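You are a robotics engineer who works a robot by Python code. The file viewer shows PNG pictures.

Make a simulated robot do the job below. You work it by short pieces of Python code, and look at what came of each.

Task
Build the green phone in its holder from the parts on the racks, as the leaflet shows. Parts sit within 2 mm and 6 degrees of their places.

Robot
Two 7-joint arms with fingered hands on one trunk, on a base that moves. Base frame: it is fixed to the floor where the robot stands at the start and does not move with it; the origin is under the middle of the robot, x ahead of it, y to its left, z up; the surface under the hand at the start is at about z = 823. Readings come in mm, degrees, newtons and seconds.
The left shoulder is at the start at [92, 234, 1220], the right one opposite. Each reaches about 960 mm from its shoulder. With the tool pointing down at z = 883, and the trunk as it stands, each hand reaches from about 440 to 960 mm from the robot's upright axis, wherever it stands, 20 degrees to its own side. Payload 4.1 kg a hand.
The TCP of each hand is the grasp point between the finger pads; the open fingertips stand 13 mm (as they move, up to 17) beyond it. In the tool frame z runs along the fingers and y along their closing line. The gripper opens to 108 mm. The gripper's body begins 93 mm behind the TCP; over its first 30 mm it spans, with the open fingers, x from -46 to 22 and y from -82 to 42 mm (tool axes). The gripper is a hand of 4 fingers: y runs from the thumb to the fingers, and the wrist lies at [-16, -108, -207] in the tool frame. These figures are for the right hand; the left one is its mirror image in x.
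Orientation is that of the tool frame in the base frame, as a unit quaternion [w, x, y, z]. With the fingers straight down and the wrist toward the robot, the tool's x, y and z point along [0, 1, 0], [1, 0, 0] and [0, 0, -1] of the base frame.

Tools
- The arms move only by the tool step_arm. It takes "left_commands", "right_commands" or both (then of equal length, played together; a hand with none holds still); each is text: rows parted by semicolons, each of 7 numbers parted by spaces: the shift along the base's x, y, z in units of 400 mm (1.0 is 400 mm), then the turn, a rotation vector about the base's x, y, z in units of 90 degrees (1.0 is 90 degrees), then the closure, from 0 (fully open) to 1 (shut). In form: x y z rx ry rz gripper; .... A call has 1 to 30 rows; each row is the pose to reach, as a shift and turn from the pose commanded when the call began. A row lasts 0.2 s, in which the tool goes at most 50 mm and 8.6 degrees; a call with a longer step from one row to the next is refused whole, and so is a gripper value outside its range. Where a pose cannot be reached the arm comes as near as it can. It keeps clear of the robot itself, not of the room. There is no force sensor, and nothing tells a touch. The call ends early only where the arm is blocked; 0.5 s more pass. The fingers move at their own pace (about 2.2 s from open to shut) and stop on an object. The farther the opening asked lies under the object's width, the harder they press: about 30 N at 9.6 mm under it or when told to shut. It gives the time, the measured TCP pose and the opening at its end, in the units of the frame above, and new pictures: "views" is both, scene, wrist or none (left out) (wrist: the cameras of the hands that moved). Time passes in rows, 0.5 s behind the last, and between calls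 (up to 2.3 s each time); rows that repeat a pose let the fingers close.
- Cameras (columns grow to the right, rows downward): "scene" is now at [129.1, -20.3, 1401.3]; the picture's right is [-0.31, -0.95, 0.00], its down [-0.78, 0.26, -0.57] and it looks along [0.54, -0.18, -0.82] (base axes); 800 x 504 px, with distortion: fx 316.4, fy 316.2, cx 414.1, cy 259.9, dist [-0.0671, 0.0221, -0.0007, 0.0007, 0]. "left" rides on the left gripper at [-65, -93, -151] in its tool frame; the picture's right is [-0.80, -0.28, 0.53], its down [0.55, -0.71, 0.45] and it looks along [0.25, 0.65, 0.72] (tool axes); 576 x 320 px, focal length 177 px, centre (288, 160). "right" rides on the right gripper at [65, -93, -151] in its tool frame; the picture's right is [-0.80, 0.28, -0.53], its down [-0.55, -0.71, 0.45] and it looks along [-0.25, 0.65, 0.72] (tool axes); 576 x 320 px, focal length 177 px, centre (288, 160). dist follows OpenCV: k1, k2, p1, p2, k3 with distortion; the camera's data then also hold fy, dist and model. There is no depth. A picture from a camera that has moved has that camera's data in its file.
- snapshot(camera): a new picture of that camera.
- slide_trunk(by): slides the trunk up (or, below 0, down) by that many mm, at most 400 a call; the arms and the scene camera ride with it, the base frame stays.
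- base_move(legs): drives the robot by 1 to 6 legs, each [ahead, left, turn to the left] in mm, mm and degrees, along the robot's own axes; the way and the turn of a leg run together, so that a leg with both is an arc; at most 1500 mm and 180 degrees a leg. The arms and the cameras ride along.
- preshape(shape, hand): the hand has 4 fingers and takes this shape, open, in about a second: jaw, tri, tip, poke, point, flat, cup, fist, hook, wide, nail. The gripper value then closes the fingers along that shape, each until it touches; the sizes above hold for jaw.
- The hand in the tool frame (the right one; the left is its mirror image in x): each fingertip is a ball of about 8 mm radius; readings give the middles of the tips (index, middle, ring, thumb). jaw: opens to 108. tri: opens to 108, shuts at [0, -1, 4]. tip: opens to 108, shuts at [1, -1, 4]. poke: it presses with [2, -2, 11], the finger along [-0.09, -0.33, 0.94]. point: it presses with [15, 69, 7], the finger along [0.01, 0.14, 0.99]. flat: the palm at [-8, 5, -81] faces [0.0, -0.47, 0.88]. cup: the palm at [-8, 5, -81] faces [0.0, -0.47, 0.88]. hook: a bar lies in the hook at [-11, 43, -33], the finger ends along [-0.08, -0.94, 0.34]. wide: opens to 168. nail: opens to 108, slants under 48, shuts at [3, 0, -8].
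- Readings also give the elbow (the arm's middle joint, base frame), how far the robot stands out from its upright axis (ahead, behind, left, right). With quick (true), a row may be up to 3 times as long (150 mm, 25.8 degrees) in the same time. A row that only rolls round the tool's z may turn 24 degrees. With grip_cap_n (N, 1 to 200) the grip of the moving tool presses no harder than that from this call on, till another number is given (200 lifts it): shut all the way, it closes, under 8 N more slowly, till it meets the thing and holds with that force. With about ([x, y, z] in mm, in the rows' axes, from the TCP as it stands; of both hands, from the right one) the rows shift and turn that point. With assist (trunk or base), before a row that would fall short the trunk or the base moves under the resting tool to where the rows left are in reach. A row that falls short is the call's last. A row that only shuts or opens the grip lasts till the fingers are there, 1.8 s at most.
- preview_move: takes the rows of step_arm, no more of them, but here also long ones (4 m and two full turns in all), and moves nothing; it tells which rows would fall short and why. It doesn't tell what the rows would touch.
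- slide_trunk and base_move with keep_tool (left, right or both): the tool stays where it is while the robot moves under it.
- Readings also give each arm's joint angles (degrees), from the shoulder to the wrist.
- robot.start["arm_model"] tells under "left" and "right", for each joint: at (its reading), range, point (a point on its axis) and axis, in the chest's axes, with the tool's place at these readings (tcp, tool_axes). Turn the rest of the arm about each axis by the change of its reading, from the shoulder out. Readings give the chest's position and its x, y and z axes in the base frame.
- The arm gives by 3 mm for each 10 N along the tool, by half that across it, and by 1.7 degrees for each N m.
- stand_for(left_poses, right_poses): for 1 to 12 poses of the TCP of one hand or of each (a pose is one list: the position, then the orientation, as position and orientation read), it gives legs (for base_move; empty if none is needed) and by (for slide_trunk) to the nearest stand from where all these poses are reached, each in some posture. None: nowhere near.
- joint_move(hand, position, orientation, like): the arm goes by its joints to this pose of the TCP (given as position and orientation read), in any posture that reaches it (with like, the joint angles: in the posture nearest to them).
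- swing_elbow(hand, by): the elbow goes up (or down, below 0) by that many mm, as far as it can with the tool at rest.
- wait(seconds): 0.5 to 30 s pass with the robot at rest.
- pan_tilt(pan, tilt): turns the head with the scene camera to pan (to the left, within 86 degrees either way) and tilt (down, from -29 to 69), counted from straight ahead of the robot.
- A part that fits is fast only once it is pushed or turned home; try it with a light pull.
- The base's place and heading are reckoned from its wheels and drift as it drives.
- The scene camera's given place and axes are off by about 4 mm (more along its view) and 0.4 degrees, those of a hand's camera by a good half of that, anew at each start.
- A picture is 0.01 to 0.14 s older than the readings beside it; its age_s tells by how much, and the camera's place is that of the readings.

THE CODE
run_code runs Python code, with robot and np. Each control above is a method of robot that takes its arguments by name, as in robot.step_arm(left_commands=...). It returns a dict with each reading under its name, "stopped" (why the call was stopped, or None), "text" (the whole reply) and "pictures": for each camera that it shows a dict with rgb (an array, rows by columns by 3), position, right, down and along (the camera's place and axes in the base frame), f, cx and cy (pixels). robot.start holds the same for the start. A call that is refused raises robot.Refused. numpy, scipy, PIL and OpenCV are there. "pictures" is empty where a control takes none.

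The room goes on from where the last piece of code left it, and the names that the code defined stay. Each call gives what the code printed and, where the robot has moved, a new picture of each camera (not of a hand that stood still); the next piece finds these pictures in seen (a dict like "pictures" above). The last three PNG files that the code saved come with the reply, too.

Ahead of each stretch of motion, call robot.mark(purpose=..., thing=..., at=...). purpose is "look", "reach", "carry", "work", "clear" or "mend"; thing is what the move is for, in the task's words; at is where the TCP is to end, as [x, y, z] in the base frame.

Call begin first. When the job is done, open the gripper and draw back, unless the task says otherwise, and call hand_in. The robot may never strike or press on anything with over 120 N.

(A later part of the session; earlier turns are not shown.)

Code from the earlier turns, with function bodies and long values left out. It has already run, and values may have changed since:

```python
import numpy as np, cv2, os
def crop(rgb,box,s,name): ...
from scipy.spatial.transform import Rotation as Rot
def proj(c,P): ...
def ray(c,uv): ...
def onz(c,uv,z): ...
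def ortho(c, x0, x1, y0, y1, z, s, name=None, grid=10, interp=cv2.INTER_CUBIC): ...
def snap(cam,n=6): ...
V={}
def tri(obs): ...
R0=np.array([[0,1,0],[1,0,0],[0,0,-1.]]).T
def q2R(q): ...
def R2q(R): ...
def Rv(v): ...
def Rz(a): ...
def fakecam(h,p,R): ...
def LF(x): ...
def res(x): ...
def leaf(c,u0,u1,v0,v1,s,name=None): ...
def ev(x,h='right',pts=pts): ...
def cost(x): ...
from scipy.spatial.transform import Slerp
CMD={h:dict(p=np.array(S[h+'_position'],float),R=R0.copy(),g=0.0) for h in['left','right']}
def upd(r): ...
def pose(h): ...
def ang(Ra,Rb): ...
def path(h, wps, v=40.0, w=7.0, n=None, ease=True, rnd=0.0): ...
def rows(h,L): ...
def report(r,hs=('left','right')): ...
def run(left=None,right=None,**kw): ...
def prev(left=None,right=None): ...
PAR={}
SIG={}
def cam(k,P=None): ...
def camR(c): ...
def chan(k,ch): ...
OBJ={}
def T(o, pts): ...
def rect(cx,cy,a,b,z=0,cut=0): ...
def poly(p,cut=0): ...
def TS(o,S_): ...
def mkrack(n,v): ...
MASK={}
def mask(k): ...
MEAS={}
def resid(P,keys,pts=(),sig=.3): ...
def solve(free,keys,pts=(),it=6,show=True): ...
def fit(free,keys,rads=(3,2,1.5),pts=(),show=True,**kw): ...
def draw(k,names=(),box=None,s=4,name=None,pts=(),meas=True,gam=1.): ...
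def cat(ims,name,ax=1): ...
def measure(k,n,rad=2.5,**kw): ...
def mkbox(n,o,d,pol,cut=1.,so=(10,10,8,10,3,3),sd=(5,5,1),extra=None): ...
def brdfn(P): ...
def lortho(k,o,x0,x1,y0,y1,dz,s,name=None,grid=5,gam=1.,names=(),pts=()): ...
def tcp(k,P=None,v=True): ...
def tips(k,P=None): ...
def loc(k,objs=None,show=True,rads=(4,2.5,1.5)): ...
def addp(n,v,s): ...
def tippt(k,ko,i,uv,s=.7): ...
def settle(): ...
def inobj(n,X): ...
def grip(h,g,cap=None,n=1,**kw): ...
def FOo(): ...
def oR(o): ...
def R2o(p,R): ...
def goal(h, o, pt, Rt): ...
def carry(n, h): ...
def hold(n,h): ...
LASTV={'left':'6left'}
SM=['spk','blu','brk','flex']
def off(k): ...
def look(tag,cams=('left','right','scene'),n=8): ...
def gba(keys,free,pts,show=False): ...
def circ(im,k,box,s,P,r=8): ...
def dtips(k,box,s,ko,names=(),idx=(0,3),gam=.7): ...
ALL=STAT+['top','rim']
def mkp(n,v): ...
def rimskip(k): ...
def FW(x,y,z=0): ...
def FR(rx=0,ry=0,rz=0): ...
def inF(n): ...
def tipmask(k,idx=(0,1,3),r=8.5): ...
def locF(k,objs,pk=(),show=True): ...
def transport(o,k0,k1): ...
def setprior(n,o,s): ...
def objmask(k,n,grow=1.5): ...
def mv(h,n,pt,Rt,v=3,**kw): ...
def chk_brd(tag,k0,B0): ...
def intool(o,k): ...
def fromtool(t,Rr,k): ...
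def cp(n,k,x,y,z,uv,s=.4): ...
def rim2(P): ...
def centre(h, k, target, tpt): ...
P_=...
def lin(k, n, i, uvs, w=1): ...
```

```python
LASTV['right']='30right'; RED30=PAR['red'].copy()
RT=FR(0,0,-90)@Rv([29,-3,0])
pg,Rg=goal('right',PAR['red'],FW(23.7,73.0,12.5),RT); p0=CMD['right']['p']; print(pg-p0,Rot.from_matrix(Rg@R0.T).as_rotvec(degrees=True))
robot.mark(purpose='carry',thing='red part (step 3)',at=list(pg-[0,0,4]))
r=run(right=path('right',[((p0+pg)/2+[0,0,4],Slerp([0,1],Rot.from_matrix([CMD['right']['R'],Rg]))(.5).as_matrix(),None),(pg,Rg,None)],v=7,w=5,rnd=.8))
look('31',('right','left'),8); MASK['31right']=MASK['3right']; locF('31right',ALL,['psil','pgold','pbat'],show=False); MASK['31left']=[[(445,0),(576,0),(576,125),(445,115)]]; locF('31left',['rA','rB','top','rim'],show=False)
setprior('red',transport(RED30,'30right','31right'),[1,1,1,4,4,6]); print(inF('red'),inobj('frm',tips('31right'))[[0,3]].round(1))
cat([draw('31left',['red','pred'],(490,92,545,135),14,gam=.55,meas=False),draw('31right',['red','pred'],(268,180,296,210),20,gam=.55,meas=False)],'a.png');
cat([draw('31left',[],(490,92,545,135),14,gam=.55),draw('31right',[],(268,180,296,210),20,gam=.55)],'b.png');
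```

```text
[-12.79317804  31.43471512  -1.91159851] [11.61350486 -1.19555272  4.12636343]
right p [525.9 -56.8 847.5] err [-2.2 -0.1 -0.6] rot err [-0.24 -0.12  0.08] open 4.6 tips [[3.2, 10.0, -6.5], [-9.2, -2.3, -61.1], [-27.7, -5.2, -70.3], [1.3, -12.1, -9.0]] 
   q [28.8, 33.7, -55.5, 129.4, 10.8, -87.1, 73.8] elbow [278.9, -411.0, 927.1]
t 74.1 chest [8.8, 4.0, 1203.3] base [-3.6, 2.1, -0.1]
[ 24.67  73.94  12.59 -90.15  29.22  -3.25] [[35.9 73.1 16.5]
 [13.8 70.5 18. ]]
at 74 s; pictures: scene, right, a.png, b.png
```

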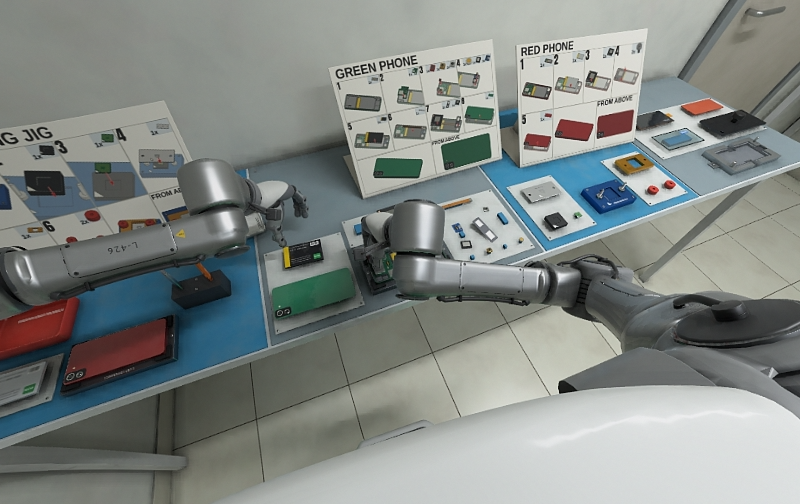

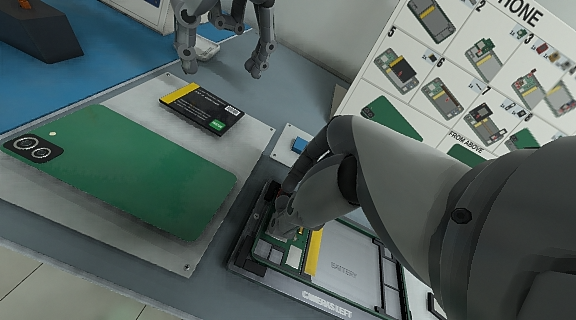

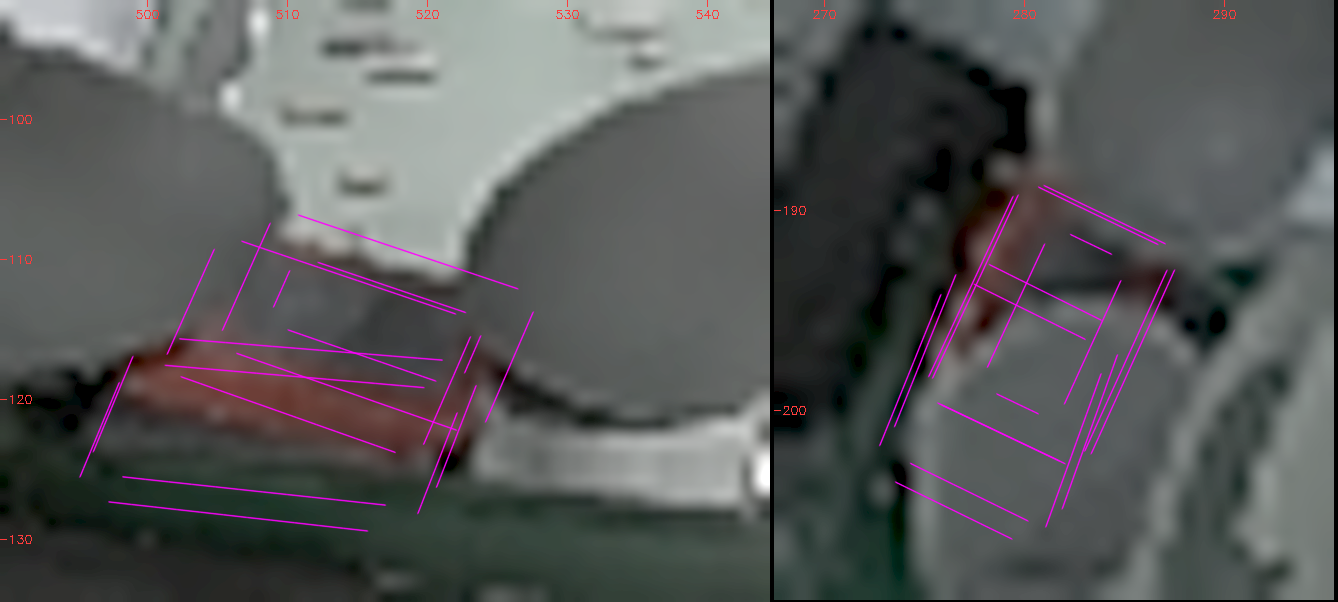

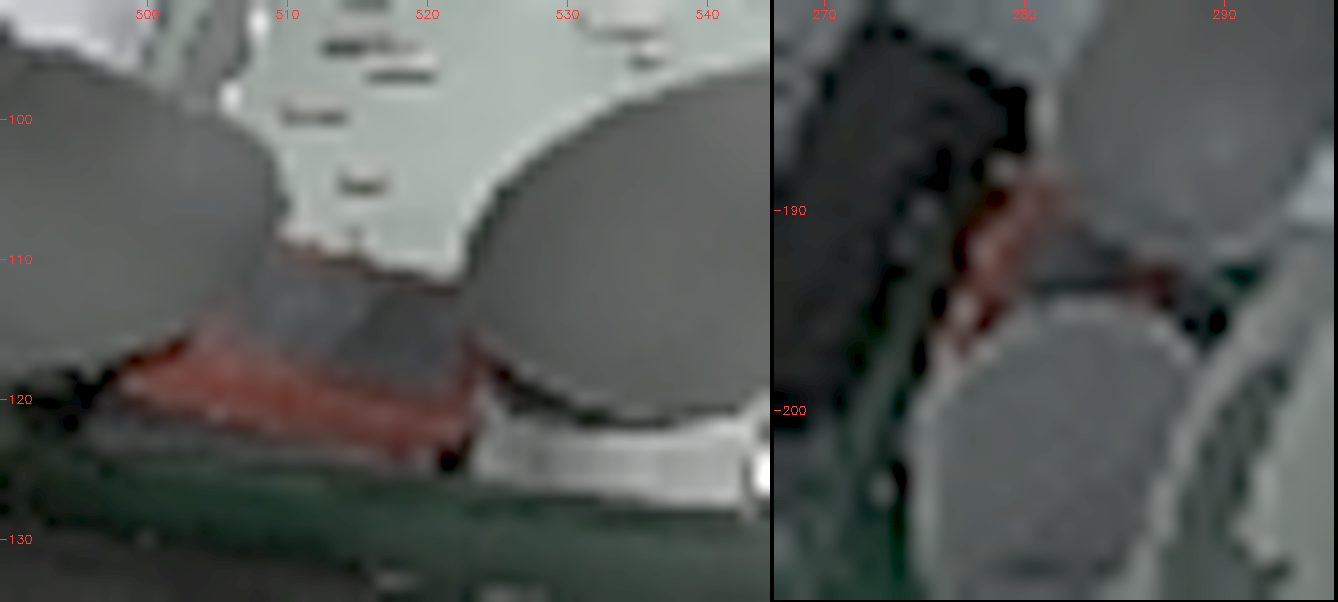

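```python
PAR['redx']=np.array([5.6,9.])
P_=[cp('red','31left',-1,1,0,(503.3,117),.7),cp('red','31left',-1,1,1,(498,119.7),.6),cp('red','31left',-1,-1,0,(523.3,121.3),.6),cp('red','31left',-1,-1,1,(520,124.4),.6),cp('red','31right',-1,1,0,(280.8,188.2),.6),cp('red','31right',1,1,0,(287.5,193),.7)]
SIG['red']=np.array([1.5,1.5,1.5,8,10,10.])
for it in range(3):
    MEAS['31left','red']=np.array(lin('31left','red',0,[(510,108.7),(521,111.5)])+lin('31left','red',6,[(502,120.7),(516,123.6)])+lin('31left','red',10,[(507,116.8),(519,119.7)]))
    MEAS['31right','red']=np.array(lin('31right','red',6,[(278,189.6),(276.5,192.3)],.7)+lin('31right','red',10,[(281.2,190.7),(279.7,193.5)],.7)+lin('31right','red',0,[(287.3,194)],.7))
    solve(['red'],[('31left','red'),('31right','red')],P_,show=it==2)
print(inF('red')); print(inobj('frm',T(PAR['red'],[[a*4.5,b*6.1,-3] for a in(-1,1) for b in(-1,1)])).round(1))
cat([draw('31left',['red'],(490,92,545,135),14,gam=.55),draw('31right',['red'],(268,180,296,210),20,gam=.55)],'a.png');
```

```text
n 23 med px 0.195 out 0.0
  red [525.56 -53.48 849.21 -87.46  17.26   0.31] +- [0.21 0.28 0.37 2.74 3.11 2.24]
[ 25.45  73.82  11.45 -90.81  17.26   0.31]
[[20.6 78.4  6.8]
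 [32.2 78.2 10.4]
 [20.5 69.4  6.8]
 [32.1 69.2 10.4]]
at 74 s; pictures: a.png
```

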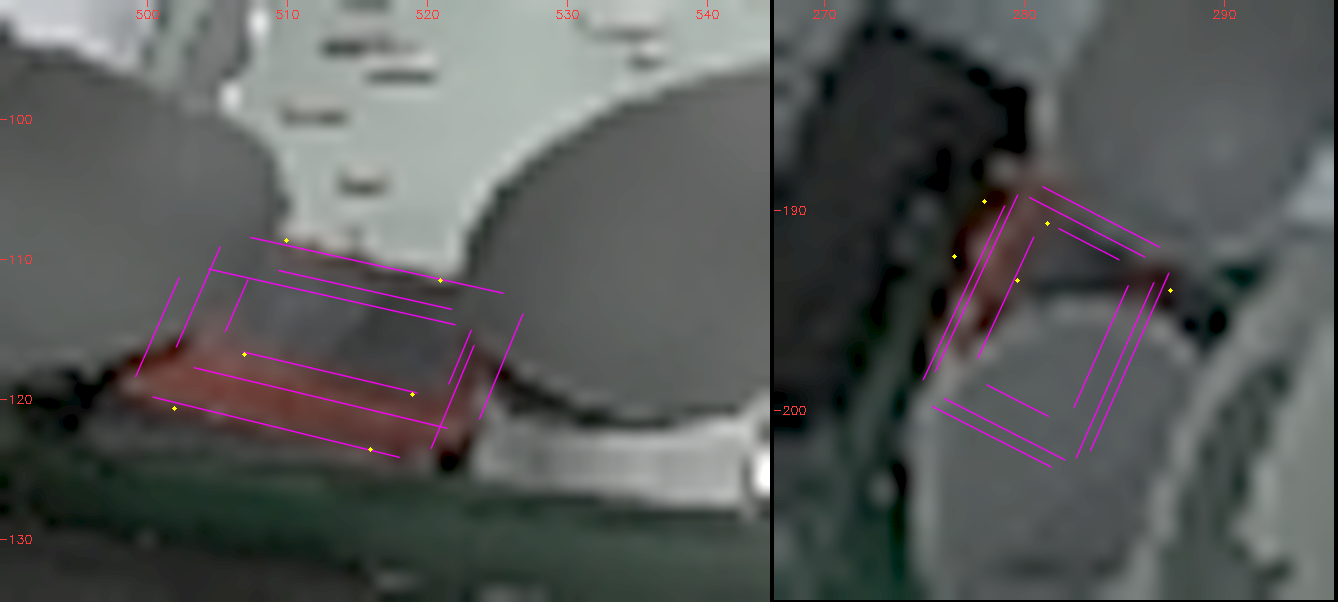

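```python
LASTV['right']='31right'; RED31=PAR['red'].copy()
RT=FR(0,0,-90)@Rv([25,0,0])
near=np.array([19.2,73.0,4.2]); ctr=near+(FR().T@RT)@[0,6.1,3]
pg,Rg=goal('right',PAR['red'],FW(*ctr),RT); print(ctr,pg-CMD['right']['p'])
r=run(right=path('right',[(pg,Rg,None)],v=2,w=4))
look('32',('right','left'),8); MASK['32right']=MASK['3right']; locF('32right',ALL,['psil','pgold','pbat'],show=False); MASK['32left']=MASK['31left']; locF('32left',['rA','rB','top','rim'],show=False)
setprior('red',transport(RED31,'31right','32right'),[1,1,1,4,4,6]); print(inF('red'),inobj('frm',tips('32right'))[[0,3]].round(1),off('32right'))
print(inobj('frm',T(PAR['red'],[[a*4.5,b*6.1,-3] for a in(-1,1) for b in(-1,1)])).round(1))
cat([draw('32left',['red'],(490,92,545,135),14,gam=.55,meas=False),draw('32right',['red'],(268,180,296,210),20,gam=.55,meas=False)],'a.png');
```

```text
[23.46062272 73.          9.49689476] [-1.60915277 -0.91472011 -1.81651133]
right p [524.  -58.1 848. ] err [-2.5 -0.5  1.7] rot err [ 0.04  0.18 -0.26] open 5.6 tips [[3.9, 10.5, -7.1], [-9.2, -2.3, -61.1], [-27.7, -5.2, -70.3], [1.3, -12.1, -9.0]] 
   q [25.5, 34.4, -58.1, 130.0, 0.0, -82.3, 73.7] elbow [255.8, -421.5, 915.5]
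t 75.0 chest [8.7, 4.1, 1203.4] base [-3.6, 2.1, -0.1]
[ 22.77  72.43  10.85 -90.19  24.64   0.09] [[32.9 72.4 18. ]
 [10.4 69.  15.8]] [-2.35103886 -0.03020128  0.19519346]
[[18.5 77.   5.6]
 [29.6 76.9 10.7]
 [18.5 68.   5.6]
 [29.6 67.9 10.7]]
at 75 s; pictures: scene, right, a.png
```

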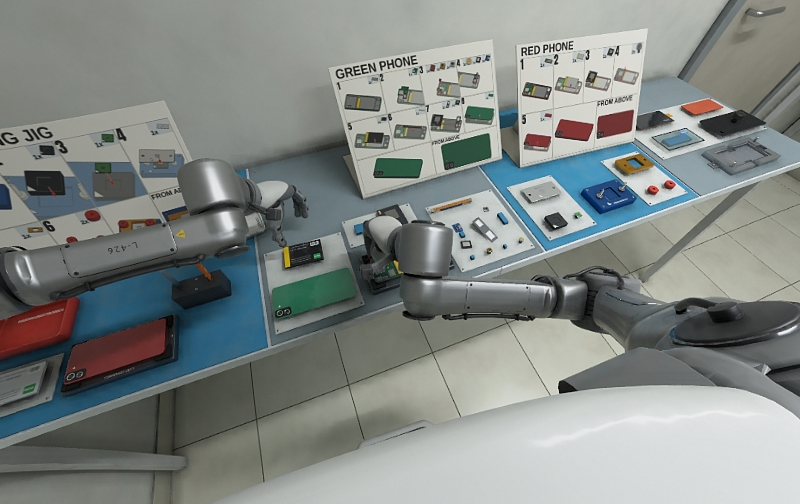

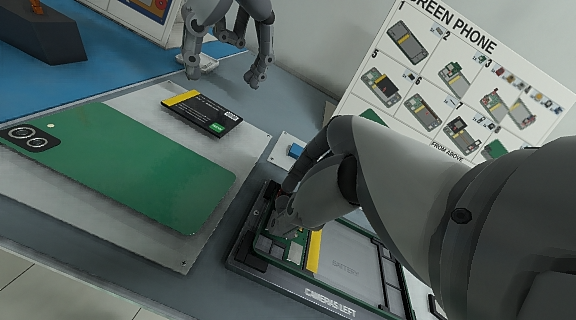

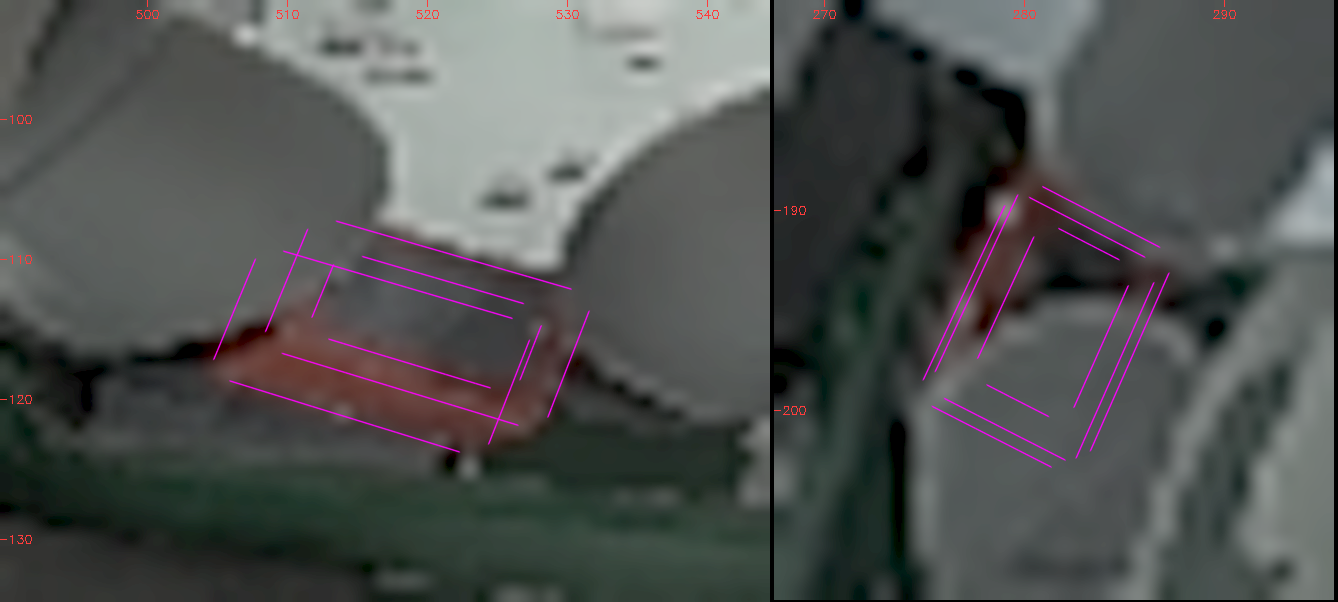

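```python
r=run(right=[(CMD['right']['p']+FR()@[.9,.6,.7],CMD['right']['R'],1.)]*2)
r=grip('right',1-17/108)
look('33',('right','left'),8); MASK['33right']=MASK['3right']; locF('33right',ALL,['psil','pgold','pbat'],show=False); MASK['33left']=MASK['31left']; locF('33left',['rA','rB','top','rim'],show=False)
setprior('red',np.r_[FW(25.85,73.25,3),PAR['frm'][3]-90,0,0],[1,1,1,4,4,6])
cat([draw('33left',['red'],(485,92,545,135),14,gam=.55,meas=False),draw('33right',['red'],(266,182,294,212),20,gam=.55,meas=False)],'a.png');
```

```text
right p [525.6 -58.2 847.3] err [-1.8 -1.3  0.3] rot err [ 0.12  0.26 -0.24] open 5.8 tips [[3.2, 10.2, -7.3], [-9.2, -2.3, -61.1], [-27.7, -5.2, -70.3], [1.3, -12.1, -9.0]] 
   q [25.6, 34.2, -58.1, 129.9, 0.2, -82.5, 73.7] elbow [256.1, -418.6, 917.6]
t 75.9 chest [8.7, 4.0, 1203.3] base [-3.6, 2.1, -0.1]
right p [525.6 -58.1 847.3] err [-1.8 -1.2  0.3] rot err [ 0.12  0.26 -0.24] open 16.9 tips [[2.2, 16.5, -6.9], [-8.9, -4.1, -53.7], [-26.9, -7.8, -60.0], [1.4, -16.8, -9.0]] 
   q [25.6, 34.2, -58.1, 129.9, 0.2, -82.4, 73.7] elbow [256.1, -418.6, 917.6]
t 77.4 chest [8.8, 4.0, 1203.3] base [-3.6, 2.1, -0.1]
at 77 s; pictures: scene, right, a.png
```

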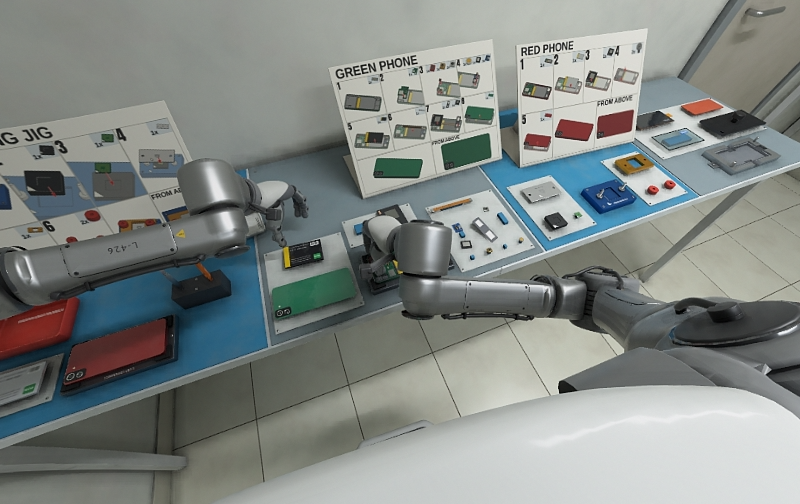

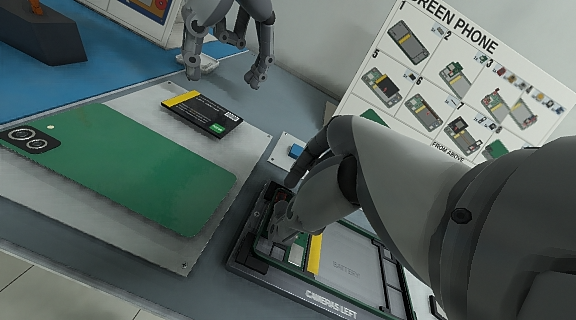

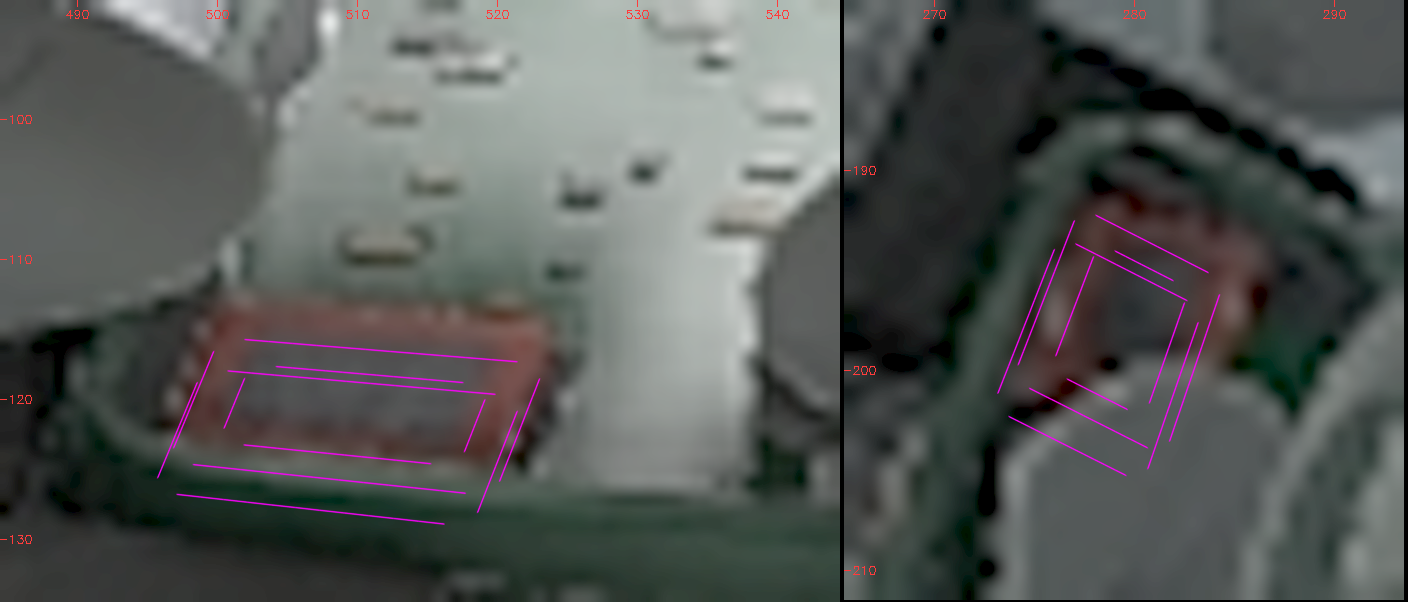

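```python
P_=[cp('red','33left',1,1,0,(500.3,112.8),.6),cp('red','33left',1,-1,0,(524.2,114),.6),cp('red','33right',-1,1,0,(278,190.7),.7),cp('red','33right',1,1,0,(286.7,194.3),.7)]
setprior('red',np.r_[FW(25.85,72.5,4.5),PAR['frm'][3]-90,0,-10],[2,2,2,8,15,15])
for it in range(3):
    MEAS['33left','red']=np.array(lin('33left','red',0,[(504,113),(520,113.8)])+lin('33left','red',8,[(505,115.5),(518,116.3)])+lin('33left','red',10,[(503,121.5),(516,122.4)])+lin('33left','red',9,[(501.3,118.5)])+lin('33left','red',11,[(518.8,119.5)])+lin('33left','red',3,[(522.5,119)]))
    MEAS['33right','red']=np.array(lin('33right','red',10,[(278.3,196.5)],.7)+lin('33right','red',8,[(283.5,197.5)],.7)+lin('33right','red',9,[(281.7,194.5)],.7)+lin('33right','red',0,[(286,197.5)],.7))
    solve(['red'],[('33left','red'),('33right','red')],P_,show=it==2)
print(inF('red')); print(inobj('frm',T(PAR['red'],[[a*4.5,b*6.1,-3] for a in(-1,1) for b in(-1,1)])).round(1))
cat([draw('33left',['red'],(490,102,535,132),16,gam=.55),draw('33right',['red'],(268,184,292,208),20,gam=.55)],'a.png');
```

```text
n 21 med px 0.097 out 0.0
  red [526.48 -55.08 842.31 -85.25  -1.48 -10.58] +- [0.1  0.29 0.4  2.46 4.02 3.35]
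[ 26.27  72.17   4.55 -88.6   -1.48 -10.58]
[[20.  75.9  0.9]
 [32.2 76.2  0.6]
 [20.2 67.1  2.6]
 [32.4 67.3  2.3]]
at 77 s; pictures: a.png
```

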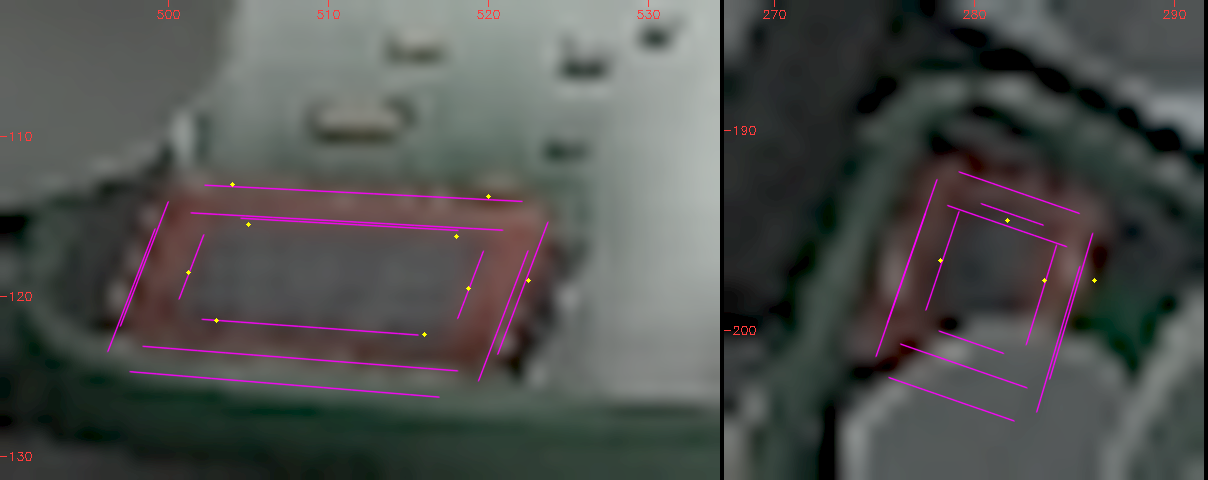

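```python
RED33=PAR['red'].copy()
R=Rz(93)@R0; pt=np.r_[PAR['gold'][:2],847.5]-R@[2.3,-.5,0]+[1.5,2,0]
robot.mark(purpose='reach',thing='gold camera (step 3)',at=list(pt-[0,0,11]))
p0=CMD['right']['p']
L=path('right',[(p0+[-3,-6,20],None,None,12),(pt+[4,25,18],Rz(88)@R0,1-22/108,28),(pt,R,1-22/108,12)],w=7.5,rnd=.7)
prev(right=L); r=run(right=L); settle(); look('34')
MASK['34right']=MASK['3right']; locF('34right',ALL+SM,[])
addp('goldx',[3.9,.6],[.6,.6])
def circle(r,z,n=12): t=np.arange(n)*2*np.pi/n; return poly(np.c_[r*np.cos(t),r*np.sin(t),np.full(n,z)]*[1/np.cos(np.pi/n)**.5]*1)
cat([draw('34right',['gold'],(262,180,300,220),16,gam=.7,meas=False),draw('34right',[],(262,180,300,220),16,gam=.7)],'a.png');print(inobj('gold',tips('34right'))[[0,3]].round(1),off('34right'))
```

```text
every row is in reach
right fingertips at the last pose, as now bent (base frame): [[474.0, -295.0, 855.0], [486.0, -315.0, 901.0], [505.0, -318.0, 908.0], [477.0, -329.0, 857.0]]
right p [ 477.4 -311.9  849.3] err [-1.8 -1.2  1.8] rot err [ 0.   -0.11 -0.02] open 21.4 tips [[1.8, 19.3, -7.2], [-10.1, -3.3, -51.4], [-26.9, -7.8, -60.0], [-0.3, -19.7, -8.4]] 
   q [47.8, 83.0, -66.0, 119.9, 113.1, -48.1, -61.5] elbow [231.6, -592.0, 1199.0]
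t 81.1 chest [8.7, 1.6, 1204.1] base [-3.6, 2.1, -0.1]
n 99 med px 0.071 out 0.02
  v_34right [-0.4  -0.45  0.05 -0.04  0.08 -0.05] +- [0.27 0.17 0.21 0.04 0.05 0.04]
[[  0.7  20.3  17.6]
 [  2.7 -18.8  18.9]] [-1.37867406 -1.54930696 -0.26214578]
at 82 s; pictures: scene, right, a.png
```

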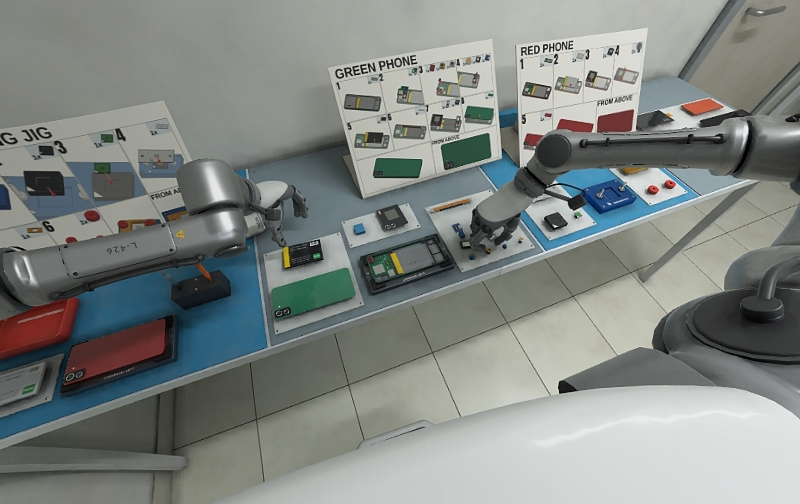

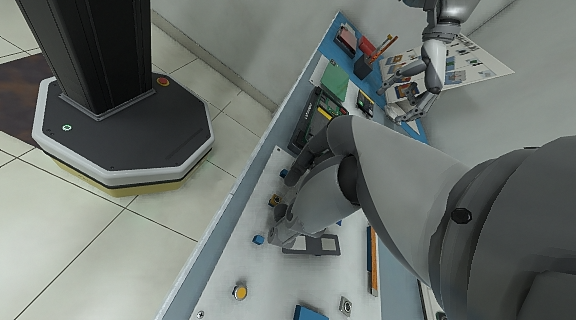

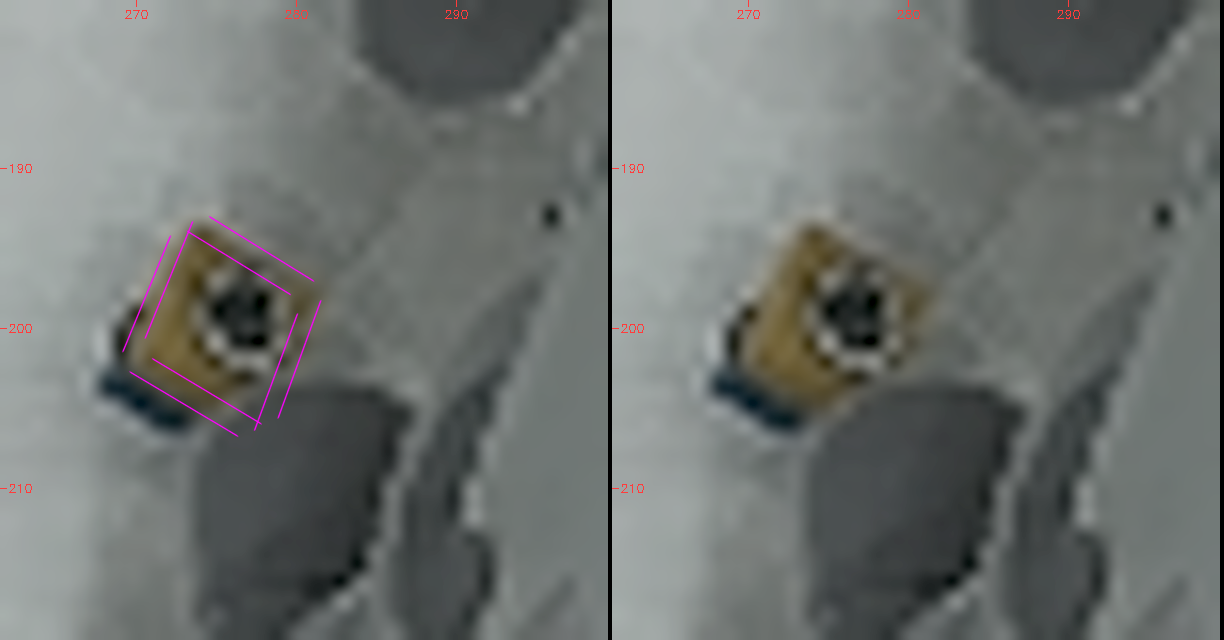

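```python
def circle(r,z,n=8):
    t=(np.arange(n)+.5)*2*np.pi/n; return poly(np.c_[r*np.cos(t),r*np.sin(t),np.zeros(n)]*1.05+[0,0,z])
addp('goldx',[2.6,.6],[.6,.6]); addp('silx',[3.1,.6],[.6,.6])
mkbox('gold',PAR['gold'],[11,11,4.3],('B',-1),cut=1,so=(2,2,1,5,.05,.05),sd=(.3,.3,.5),extra=(lambda P:circle(*P['goldx']),[('L',-1)]*8))
gv=['0scene','0right','2right','3right','8right','10right','34right']
fit(['gold','goldd','goldx'],[(k,'gold') for k in gv],rads=(1.5,1.2),chunk=3)
mkbox('sil',[599.8,-366.5,829.3,-14],[13,13,4.5],('L',-1),cut=1,so=(2,2,1,5,.05,.05),sd=(.7,.7,.5),extra=(lambda P:circle(*P['silx']),[('L',-1)]*8))
MASK['10right']=MASK['3right']
fit(['sil','sild','silx'],[(k,'sil') for k in['0right','2right','10right','34right','7left','8left']],rads=(1.5,1.2),chunk=3,thr=3)
print(inobj('gold',tips('34right'))[[0,3]].round(1))
cat([draw('34right',['gold'],(262,186,290,212),16,gam=.7),draw('34right',['sil'],(333,290,360,320),14),draw('10right',['sil'],(243,214,273,244),14)],'a.png');
```

```text
n 97 med px 0.157 out 0.02
  gold [ 475.41 -313.4   836.8     3.15   -0.     -0.  ] +- [0.04 0.04 0.17 0.75 0.05 0.05]
  goldd [10.85 11.22  3.16] +- [0.09 0.11 0.27]
  goldx [2.6  1.35] +- [0.05 0.22]
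n 77 med px 0.112 out 0.03
  sil [ 600.38 -367.03  828.23   -8.27    0.      0.  ] +- [0.09 0.06 0.2  1.07 0.05 0.05]
  sild [12.54 12.73  4.19] +- [0.24 0.19 0.28]
  silx [3.08 1.15] +- [0.07 0.21]
[[  0.7  20.3  17.6]
 [  2.7 -18.7  18.9]]
at 82 s; pictures: a.png
```

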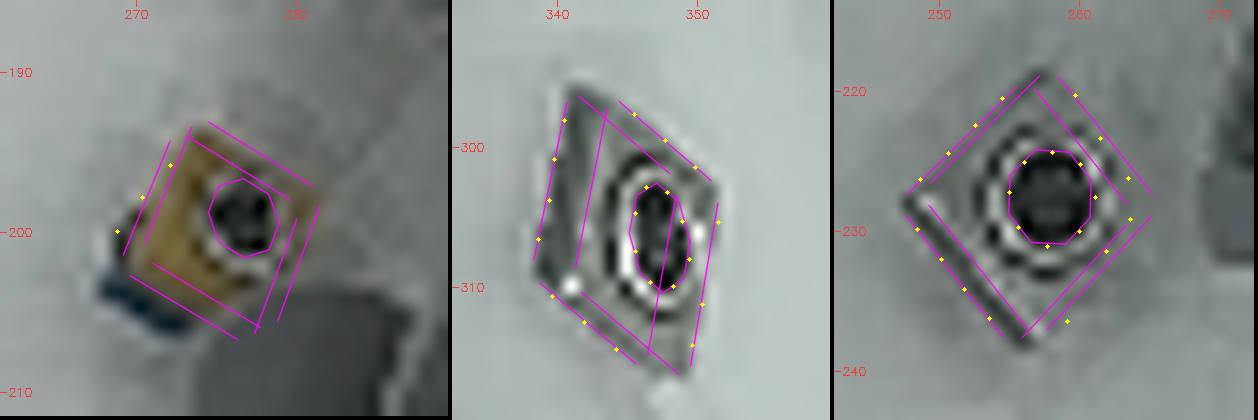

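```python
def intip(kv,ko,i,uv,x=0):
    p,R=tcp(ko); t=np.array(V[ko]['st'][V[ko]['cam']+'_fingertips'][i]); c=cam(kv); o=R.T@(c['position']-p)-t; d=ray(c,uv)@R
    return (o+d*((x-o[0])/d[:,0])[:,None]).round(1)
for k in['8left','10left']: loc(k,ALL+SM,show=False)
print('thumb edge',intip('8left','8right',3,[(479.5,21)]),intip('10left','10right',3,[(475.5,22.3)]))
for x in(0,2,4): print(x,'thumb',intip('32left','32right',3,[(529.5,116.3),(541,121.5)],x).tolist(),'index',intip('32left','32right',0,[(509,114.7),(499,117.3)],x).tolist())
cat([dtips('33left',(480,85,560,130),16,'33right',gam=.5)],'a.png'); cat([dtips('28left',(440,45,576,100),10,'28right',gam=.5)],'b.png');
cat([dtips('34scene',(460,225,505,255),26,'34right',gam=.6)],'c.png') if loc('34scene',['rA','rB','rim'],show=False) is None else 0
```

```text
thumb edge [[0.  5.6 8.6]] [[0.  3.5 9.3]]
0 thumb [[0.0, 5.9, 9.3], [0.0, -1.3, 12.5]] index [[0.0, -5.9, 6.3], [0.0, -2.1, 10.1]]
2 thumb [[2.0, 6.5, 7.6], [2.0, -0.6, 10.8]] index [[2.0, -5.4, 4.6], [2.0, -1.6, 8.4]]
4 thumb [[4.0, 7.1, 6.0], [4.0, 0.1, 9.1]] index [[4.0, -4.9, 2.9], [4.0, -1.2, 6.7]]
at 82 s; pictures: a.png, b.png, c.png
```

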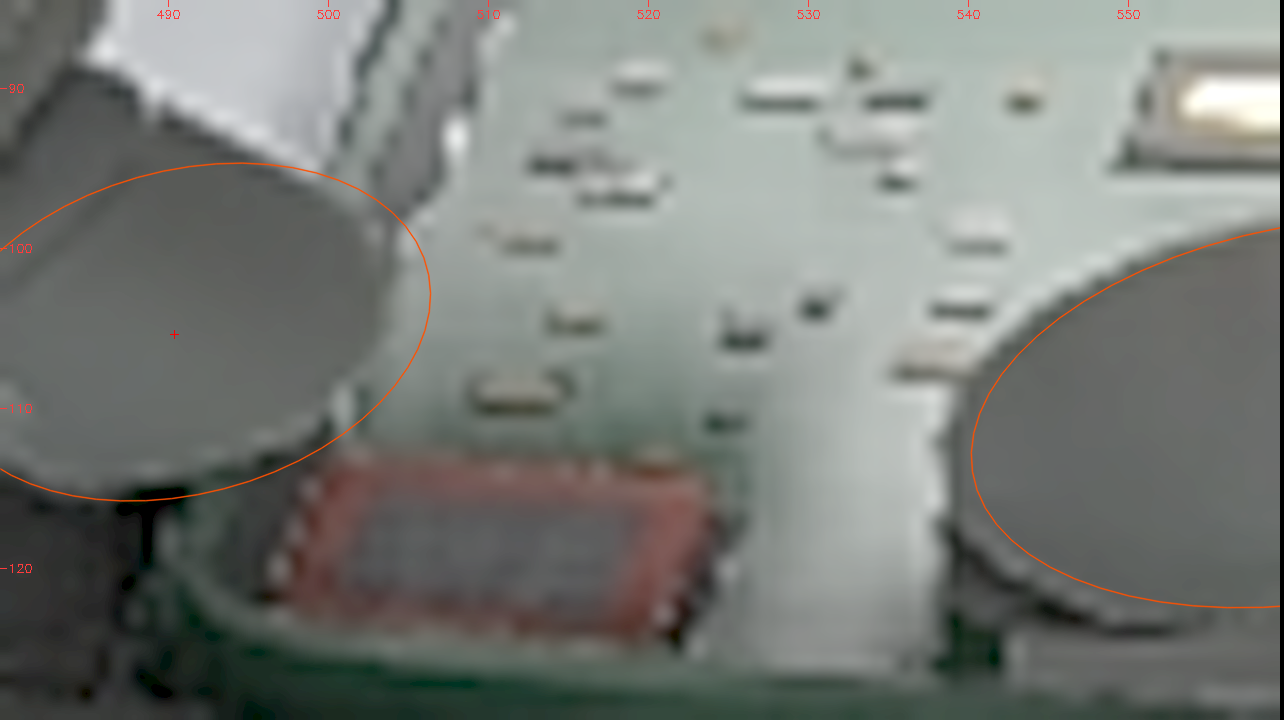

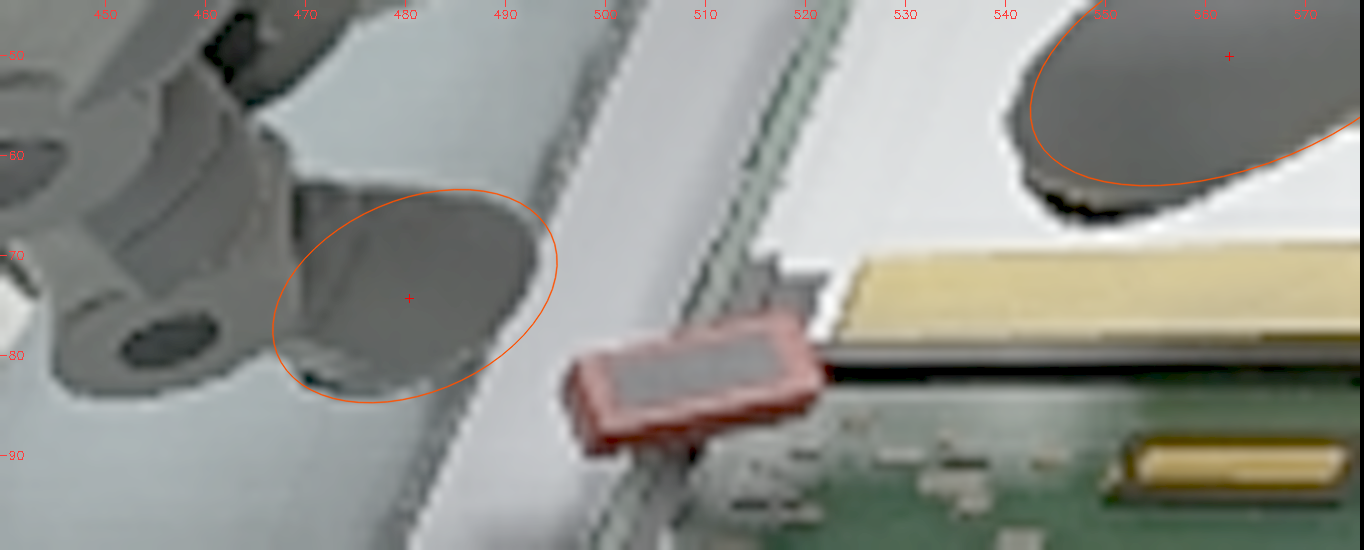

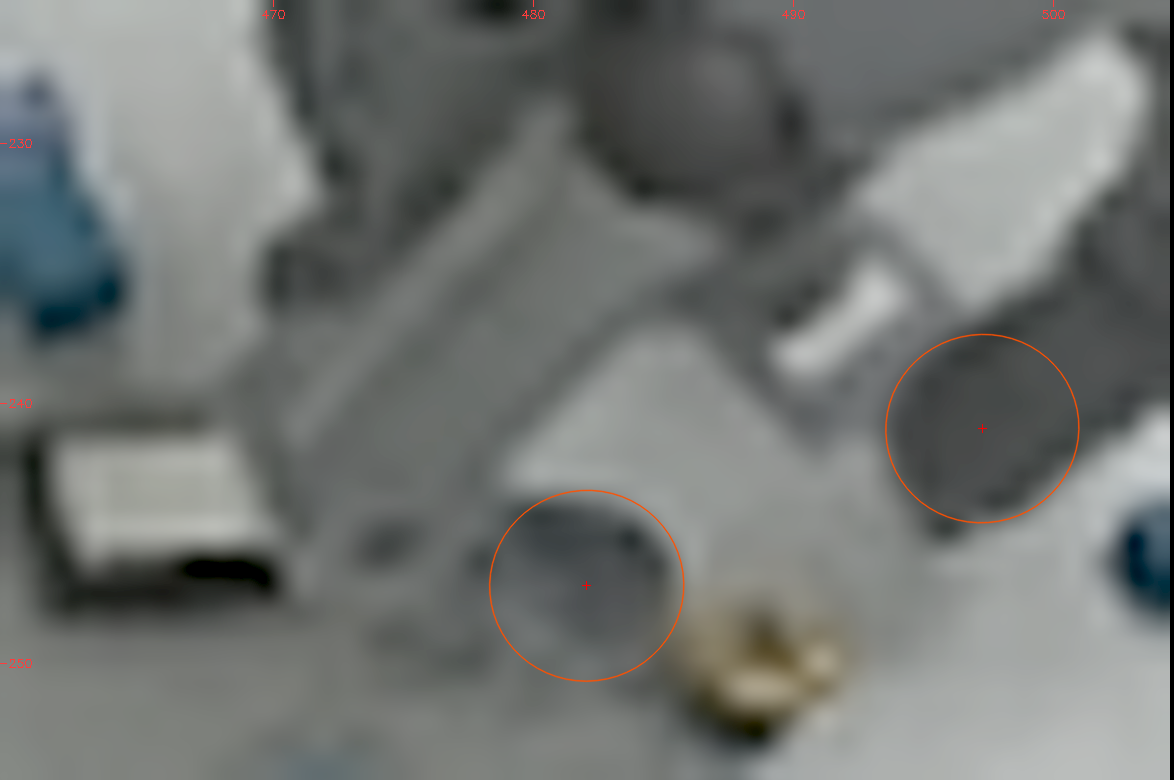

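```python
GOLD0=PAR['gold'].copy()
p0=CMD['right']['p']
r=run(right=path('right',[(p0+[0,0,-8],None,None,5),(p0+[0,0,-12.2],None,None,3)]))
look('35',('right',),6); MASK['35right']=MASK['3right']; locF('35right',ALL+SM,[],show=False); print(inobj('gold',tcp('35right')[0]).round(1),inobj('gold',tips('35right'))[[0,3]].round(1))
r=grip('right',1.0,5)
look('36',('right',),8); MASK['36right']=MASK['3right']; locF('36right',ALL+SM,[],show=False); print(inobj('gold',tcp('36right')[0]).round(1),inobj('gold',tips('36right'))[[0,3]].round(1))
r=run(right=path('right',[(CMD['right']['p']+[0,0,8],None,None)],v=4))
look('37',('right','scene'),8); MASK['37right']=MASK['3right']; locF('37right',ALL+SM,[],show=False)
ims=[draw('35right',['gold'],(270,180,298,210),16,gam=.6,meas=False),draw('36right',['gold'],(270,180,298,210),16,gam=.6,meas=False)]
PAR['gold']=transport(GOLD0,'36right','37right'); ims.append(draw('37right',['gold'],(270,180,298,210),16,gam=.6,meas=False)); cat(ims,'a.png');
```

```text
right p [ 477.4 -313.4  836. ] err [-1.8 -2.7  0.7] rot err [-0.11 -0.   -0.02] open 21.4 tips [[1.8, 19.3, -7.2], [-10.1, -3.3, -51.4], [-26.9, -7.8, -60.0], [-0.3, -19.7, -8.4]] 
   q [46.8, 82.0, -66.5, 119.0, 112.2, -47.5, -62.1] elbow [232.2, -592.0, 1192.5]
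t 83.1 chest [8.7, 1.6, 1204.1] base [-3.6, 2.1, -0.1]
[[ 2.3 -0.2 -2.4]] [[  0.6  19.1   4.8]
 [  2.6 -19.9   6.1]]
right p [ 477.8 -311.8  836.6] err [-1.4 -1.1  1.3] rot err [-0.11 -0.   -0.02] open 3.4 tips [[3.8, 9.0, -7.1], [-9.4, -5.2, -56.7], [-27.3, -8.2, -64.5], [1.9, -11.1, -8.7]] 
   q [46.9, 82.0, -66.5, 119.1, 112.0, -47.5, -61.9] elbow [232.2, -592.0, 1192.5]
t 84.6 chest [8.5, 1.7, 1204.1] base [-3.6, 2.1, -0.1]
[[ 1.9  0.6 -1.7]] [[ -1.8   9.6   5.4]
 [  0.  -10.5   7. ]]
right p [ 477.4 -311.7  843.7] err [-1.8 -1.   0.4] rot err [-0.11 -0.12 -0.02] open 3.0 tips [[3.8, 9.0, -7.1], [-8.8, -3.1, -60.9], [-26.3, -6.0, -68.4], [2.1, -11.2, -8.3]] 
   q [47.3, 82.7, -65.9, 119.7, 112.6, -48.0, -61.5] elbow [233.7, -593.6, 1198.9]
t 85.5 chest [8.7, 1.7, 1204.1] base [-3.6, 2.1, -0.1]
at 85 s; pictures: scene, right, a.png
```

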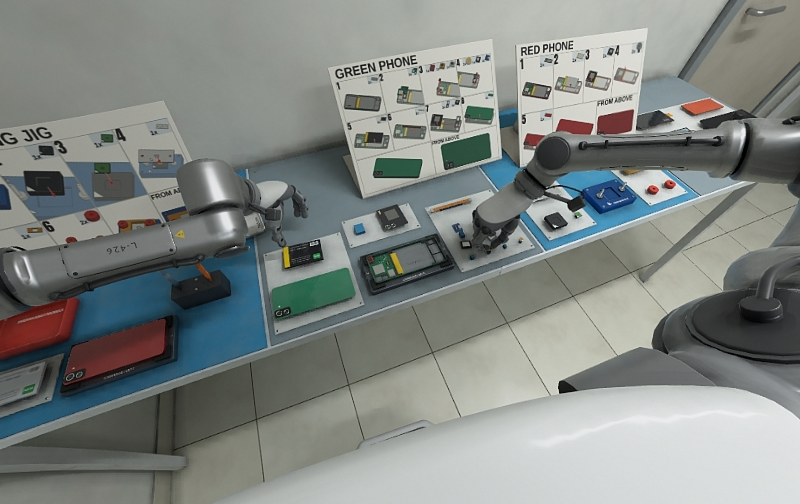

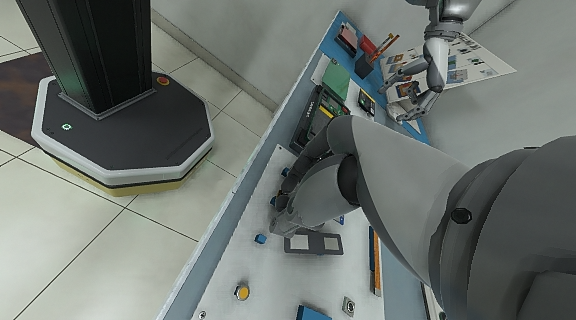

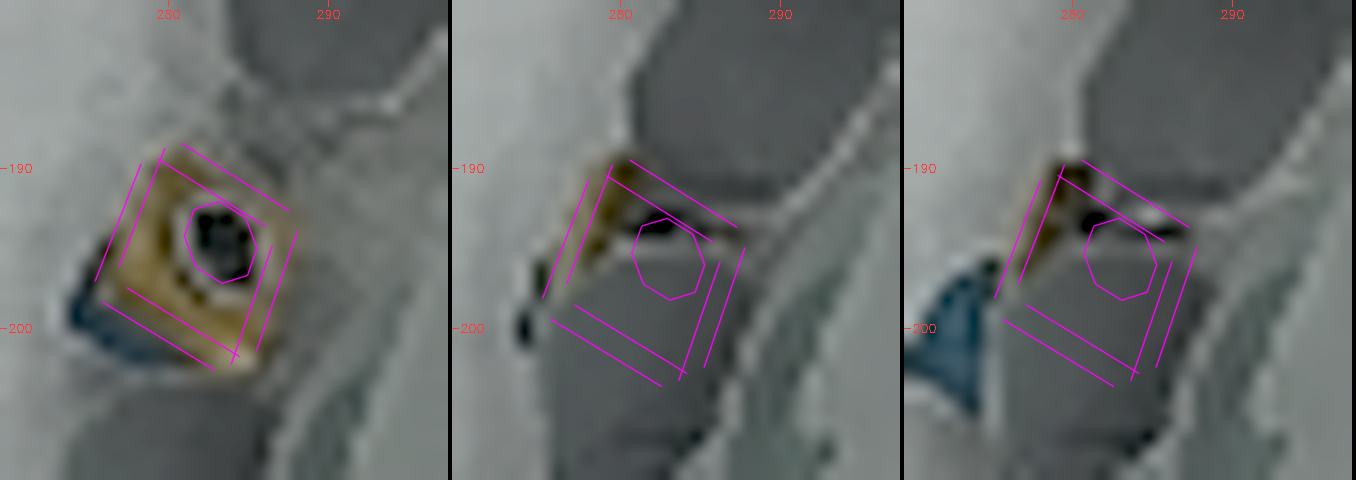

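```python
LASTV['right']='37right'; G37=PAR['gold'].copy()
pg,Rg=goal('right',PAR['gold'],FW(-26.87,57.73,12.5),FR()); p0=CMD['right']['p']
robot.mark(purpose='carry',thing='gold camera (step 3)',at=list(pg-[0,0,7]))
L=path('right',[(p0+[0,14,16],None,None,12),(pg+[0,-16,9],Rg,None,24),(pg,Rg,None,9)],rnd=.7)
r=run(right=L); look('38')
MASK['38right']=MASK['3right']; locF('38right',ALL,['psil'])
setprior('gold',transport(G37,'37right','38right'),[.5,.5,.5,3,3,3]); print(inF('gold'),inobj('frm',tips('38right'))[[0,3]].round(1),off('38right'))
MASK['38scene']=[[(0,150),(300,155),(310,245),(0,300)],[(360,240),(420,150),(800,60),(800,260),(450,250),(400,280),(362,280)]]
loc('38scene',['rA','rB','rC','rim'],show=False)
cat([draw('38right',['gold','pgold','psil'],(262,172,300,216),16,gam=.55,meas=False),draw('38scene',['gold'],(365,258,405,290),18,gam=.55,meas=False)],'a.png');
```

```text
right p [477.  -71.4 847.7] err [-0.7 -1.4 -0.7] rot err [-0.34  0.01 -0.11] open 3.7 tips [[3.5, 10.0, -6.2], [-8.4, -3.3, -61.7], [-27.6, -4.6, -69.2], [2.0, -9.8, -9.4]] 
   q [58.0, 56.7, -74.6, 128.3, 76.5, -46.6, -13.0] elbow [362.6, -493.8, 1118.2]
t 88.8 chest [8.1, 3.5, 1195.8] base [-3.6, 2.1, -0.1]
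n 73 med px 0.08 out 0.03
  v_38right [-0.48 -0.22  1.98  0.01  0.07  0.02] +- [0.21 0.27 0.21 0.06 0.05 0.04]
[-26.68  58.1   11.17  -0.21  -0.08   0.07] [[-28.2  68.7  15.6]
 [-26.8  48.9  18.9]] [-1.39802918 -1.46723654 -1.16730094]
at 89 s; pictures: scene, right, a.png
```

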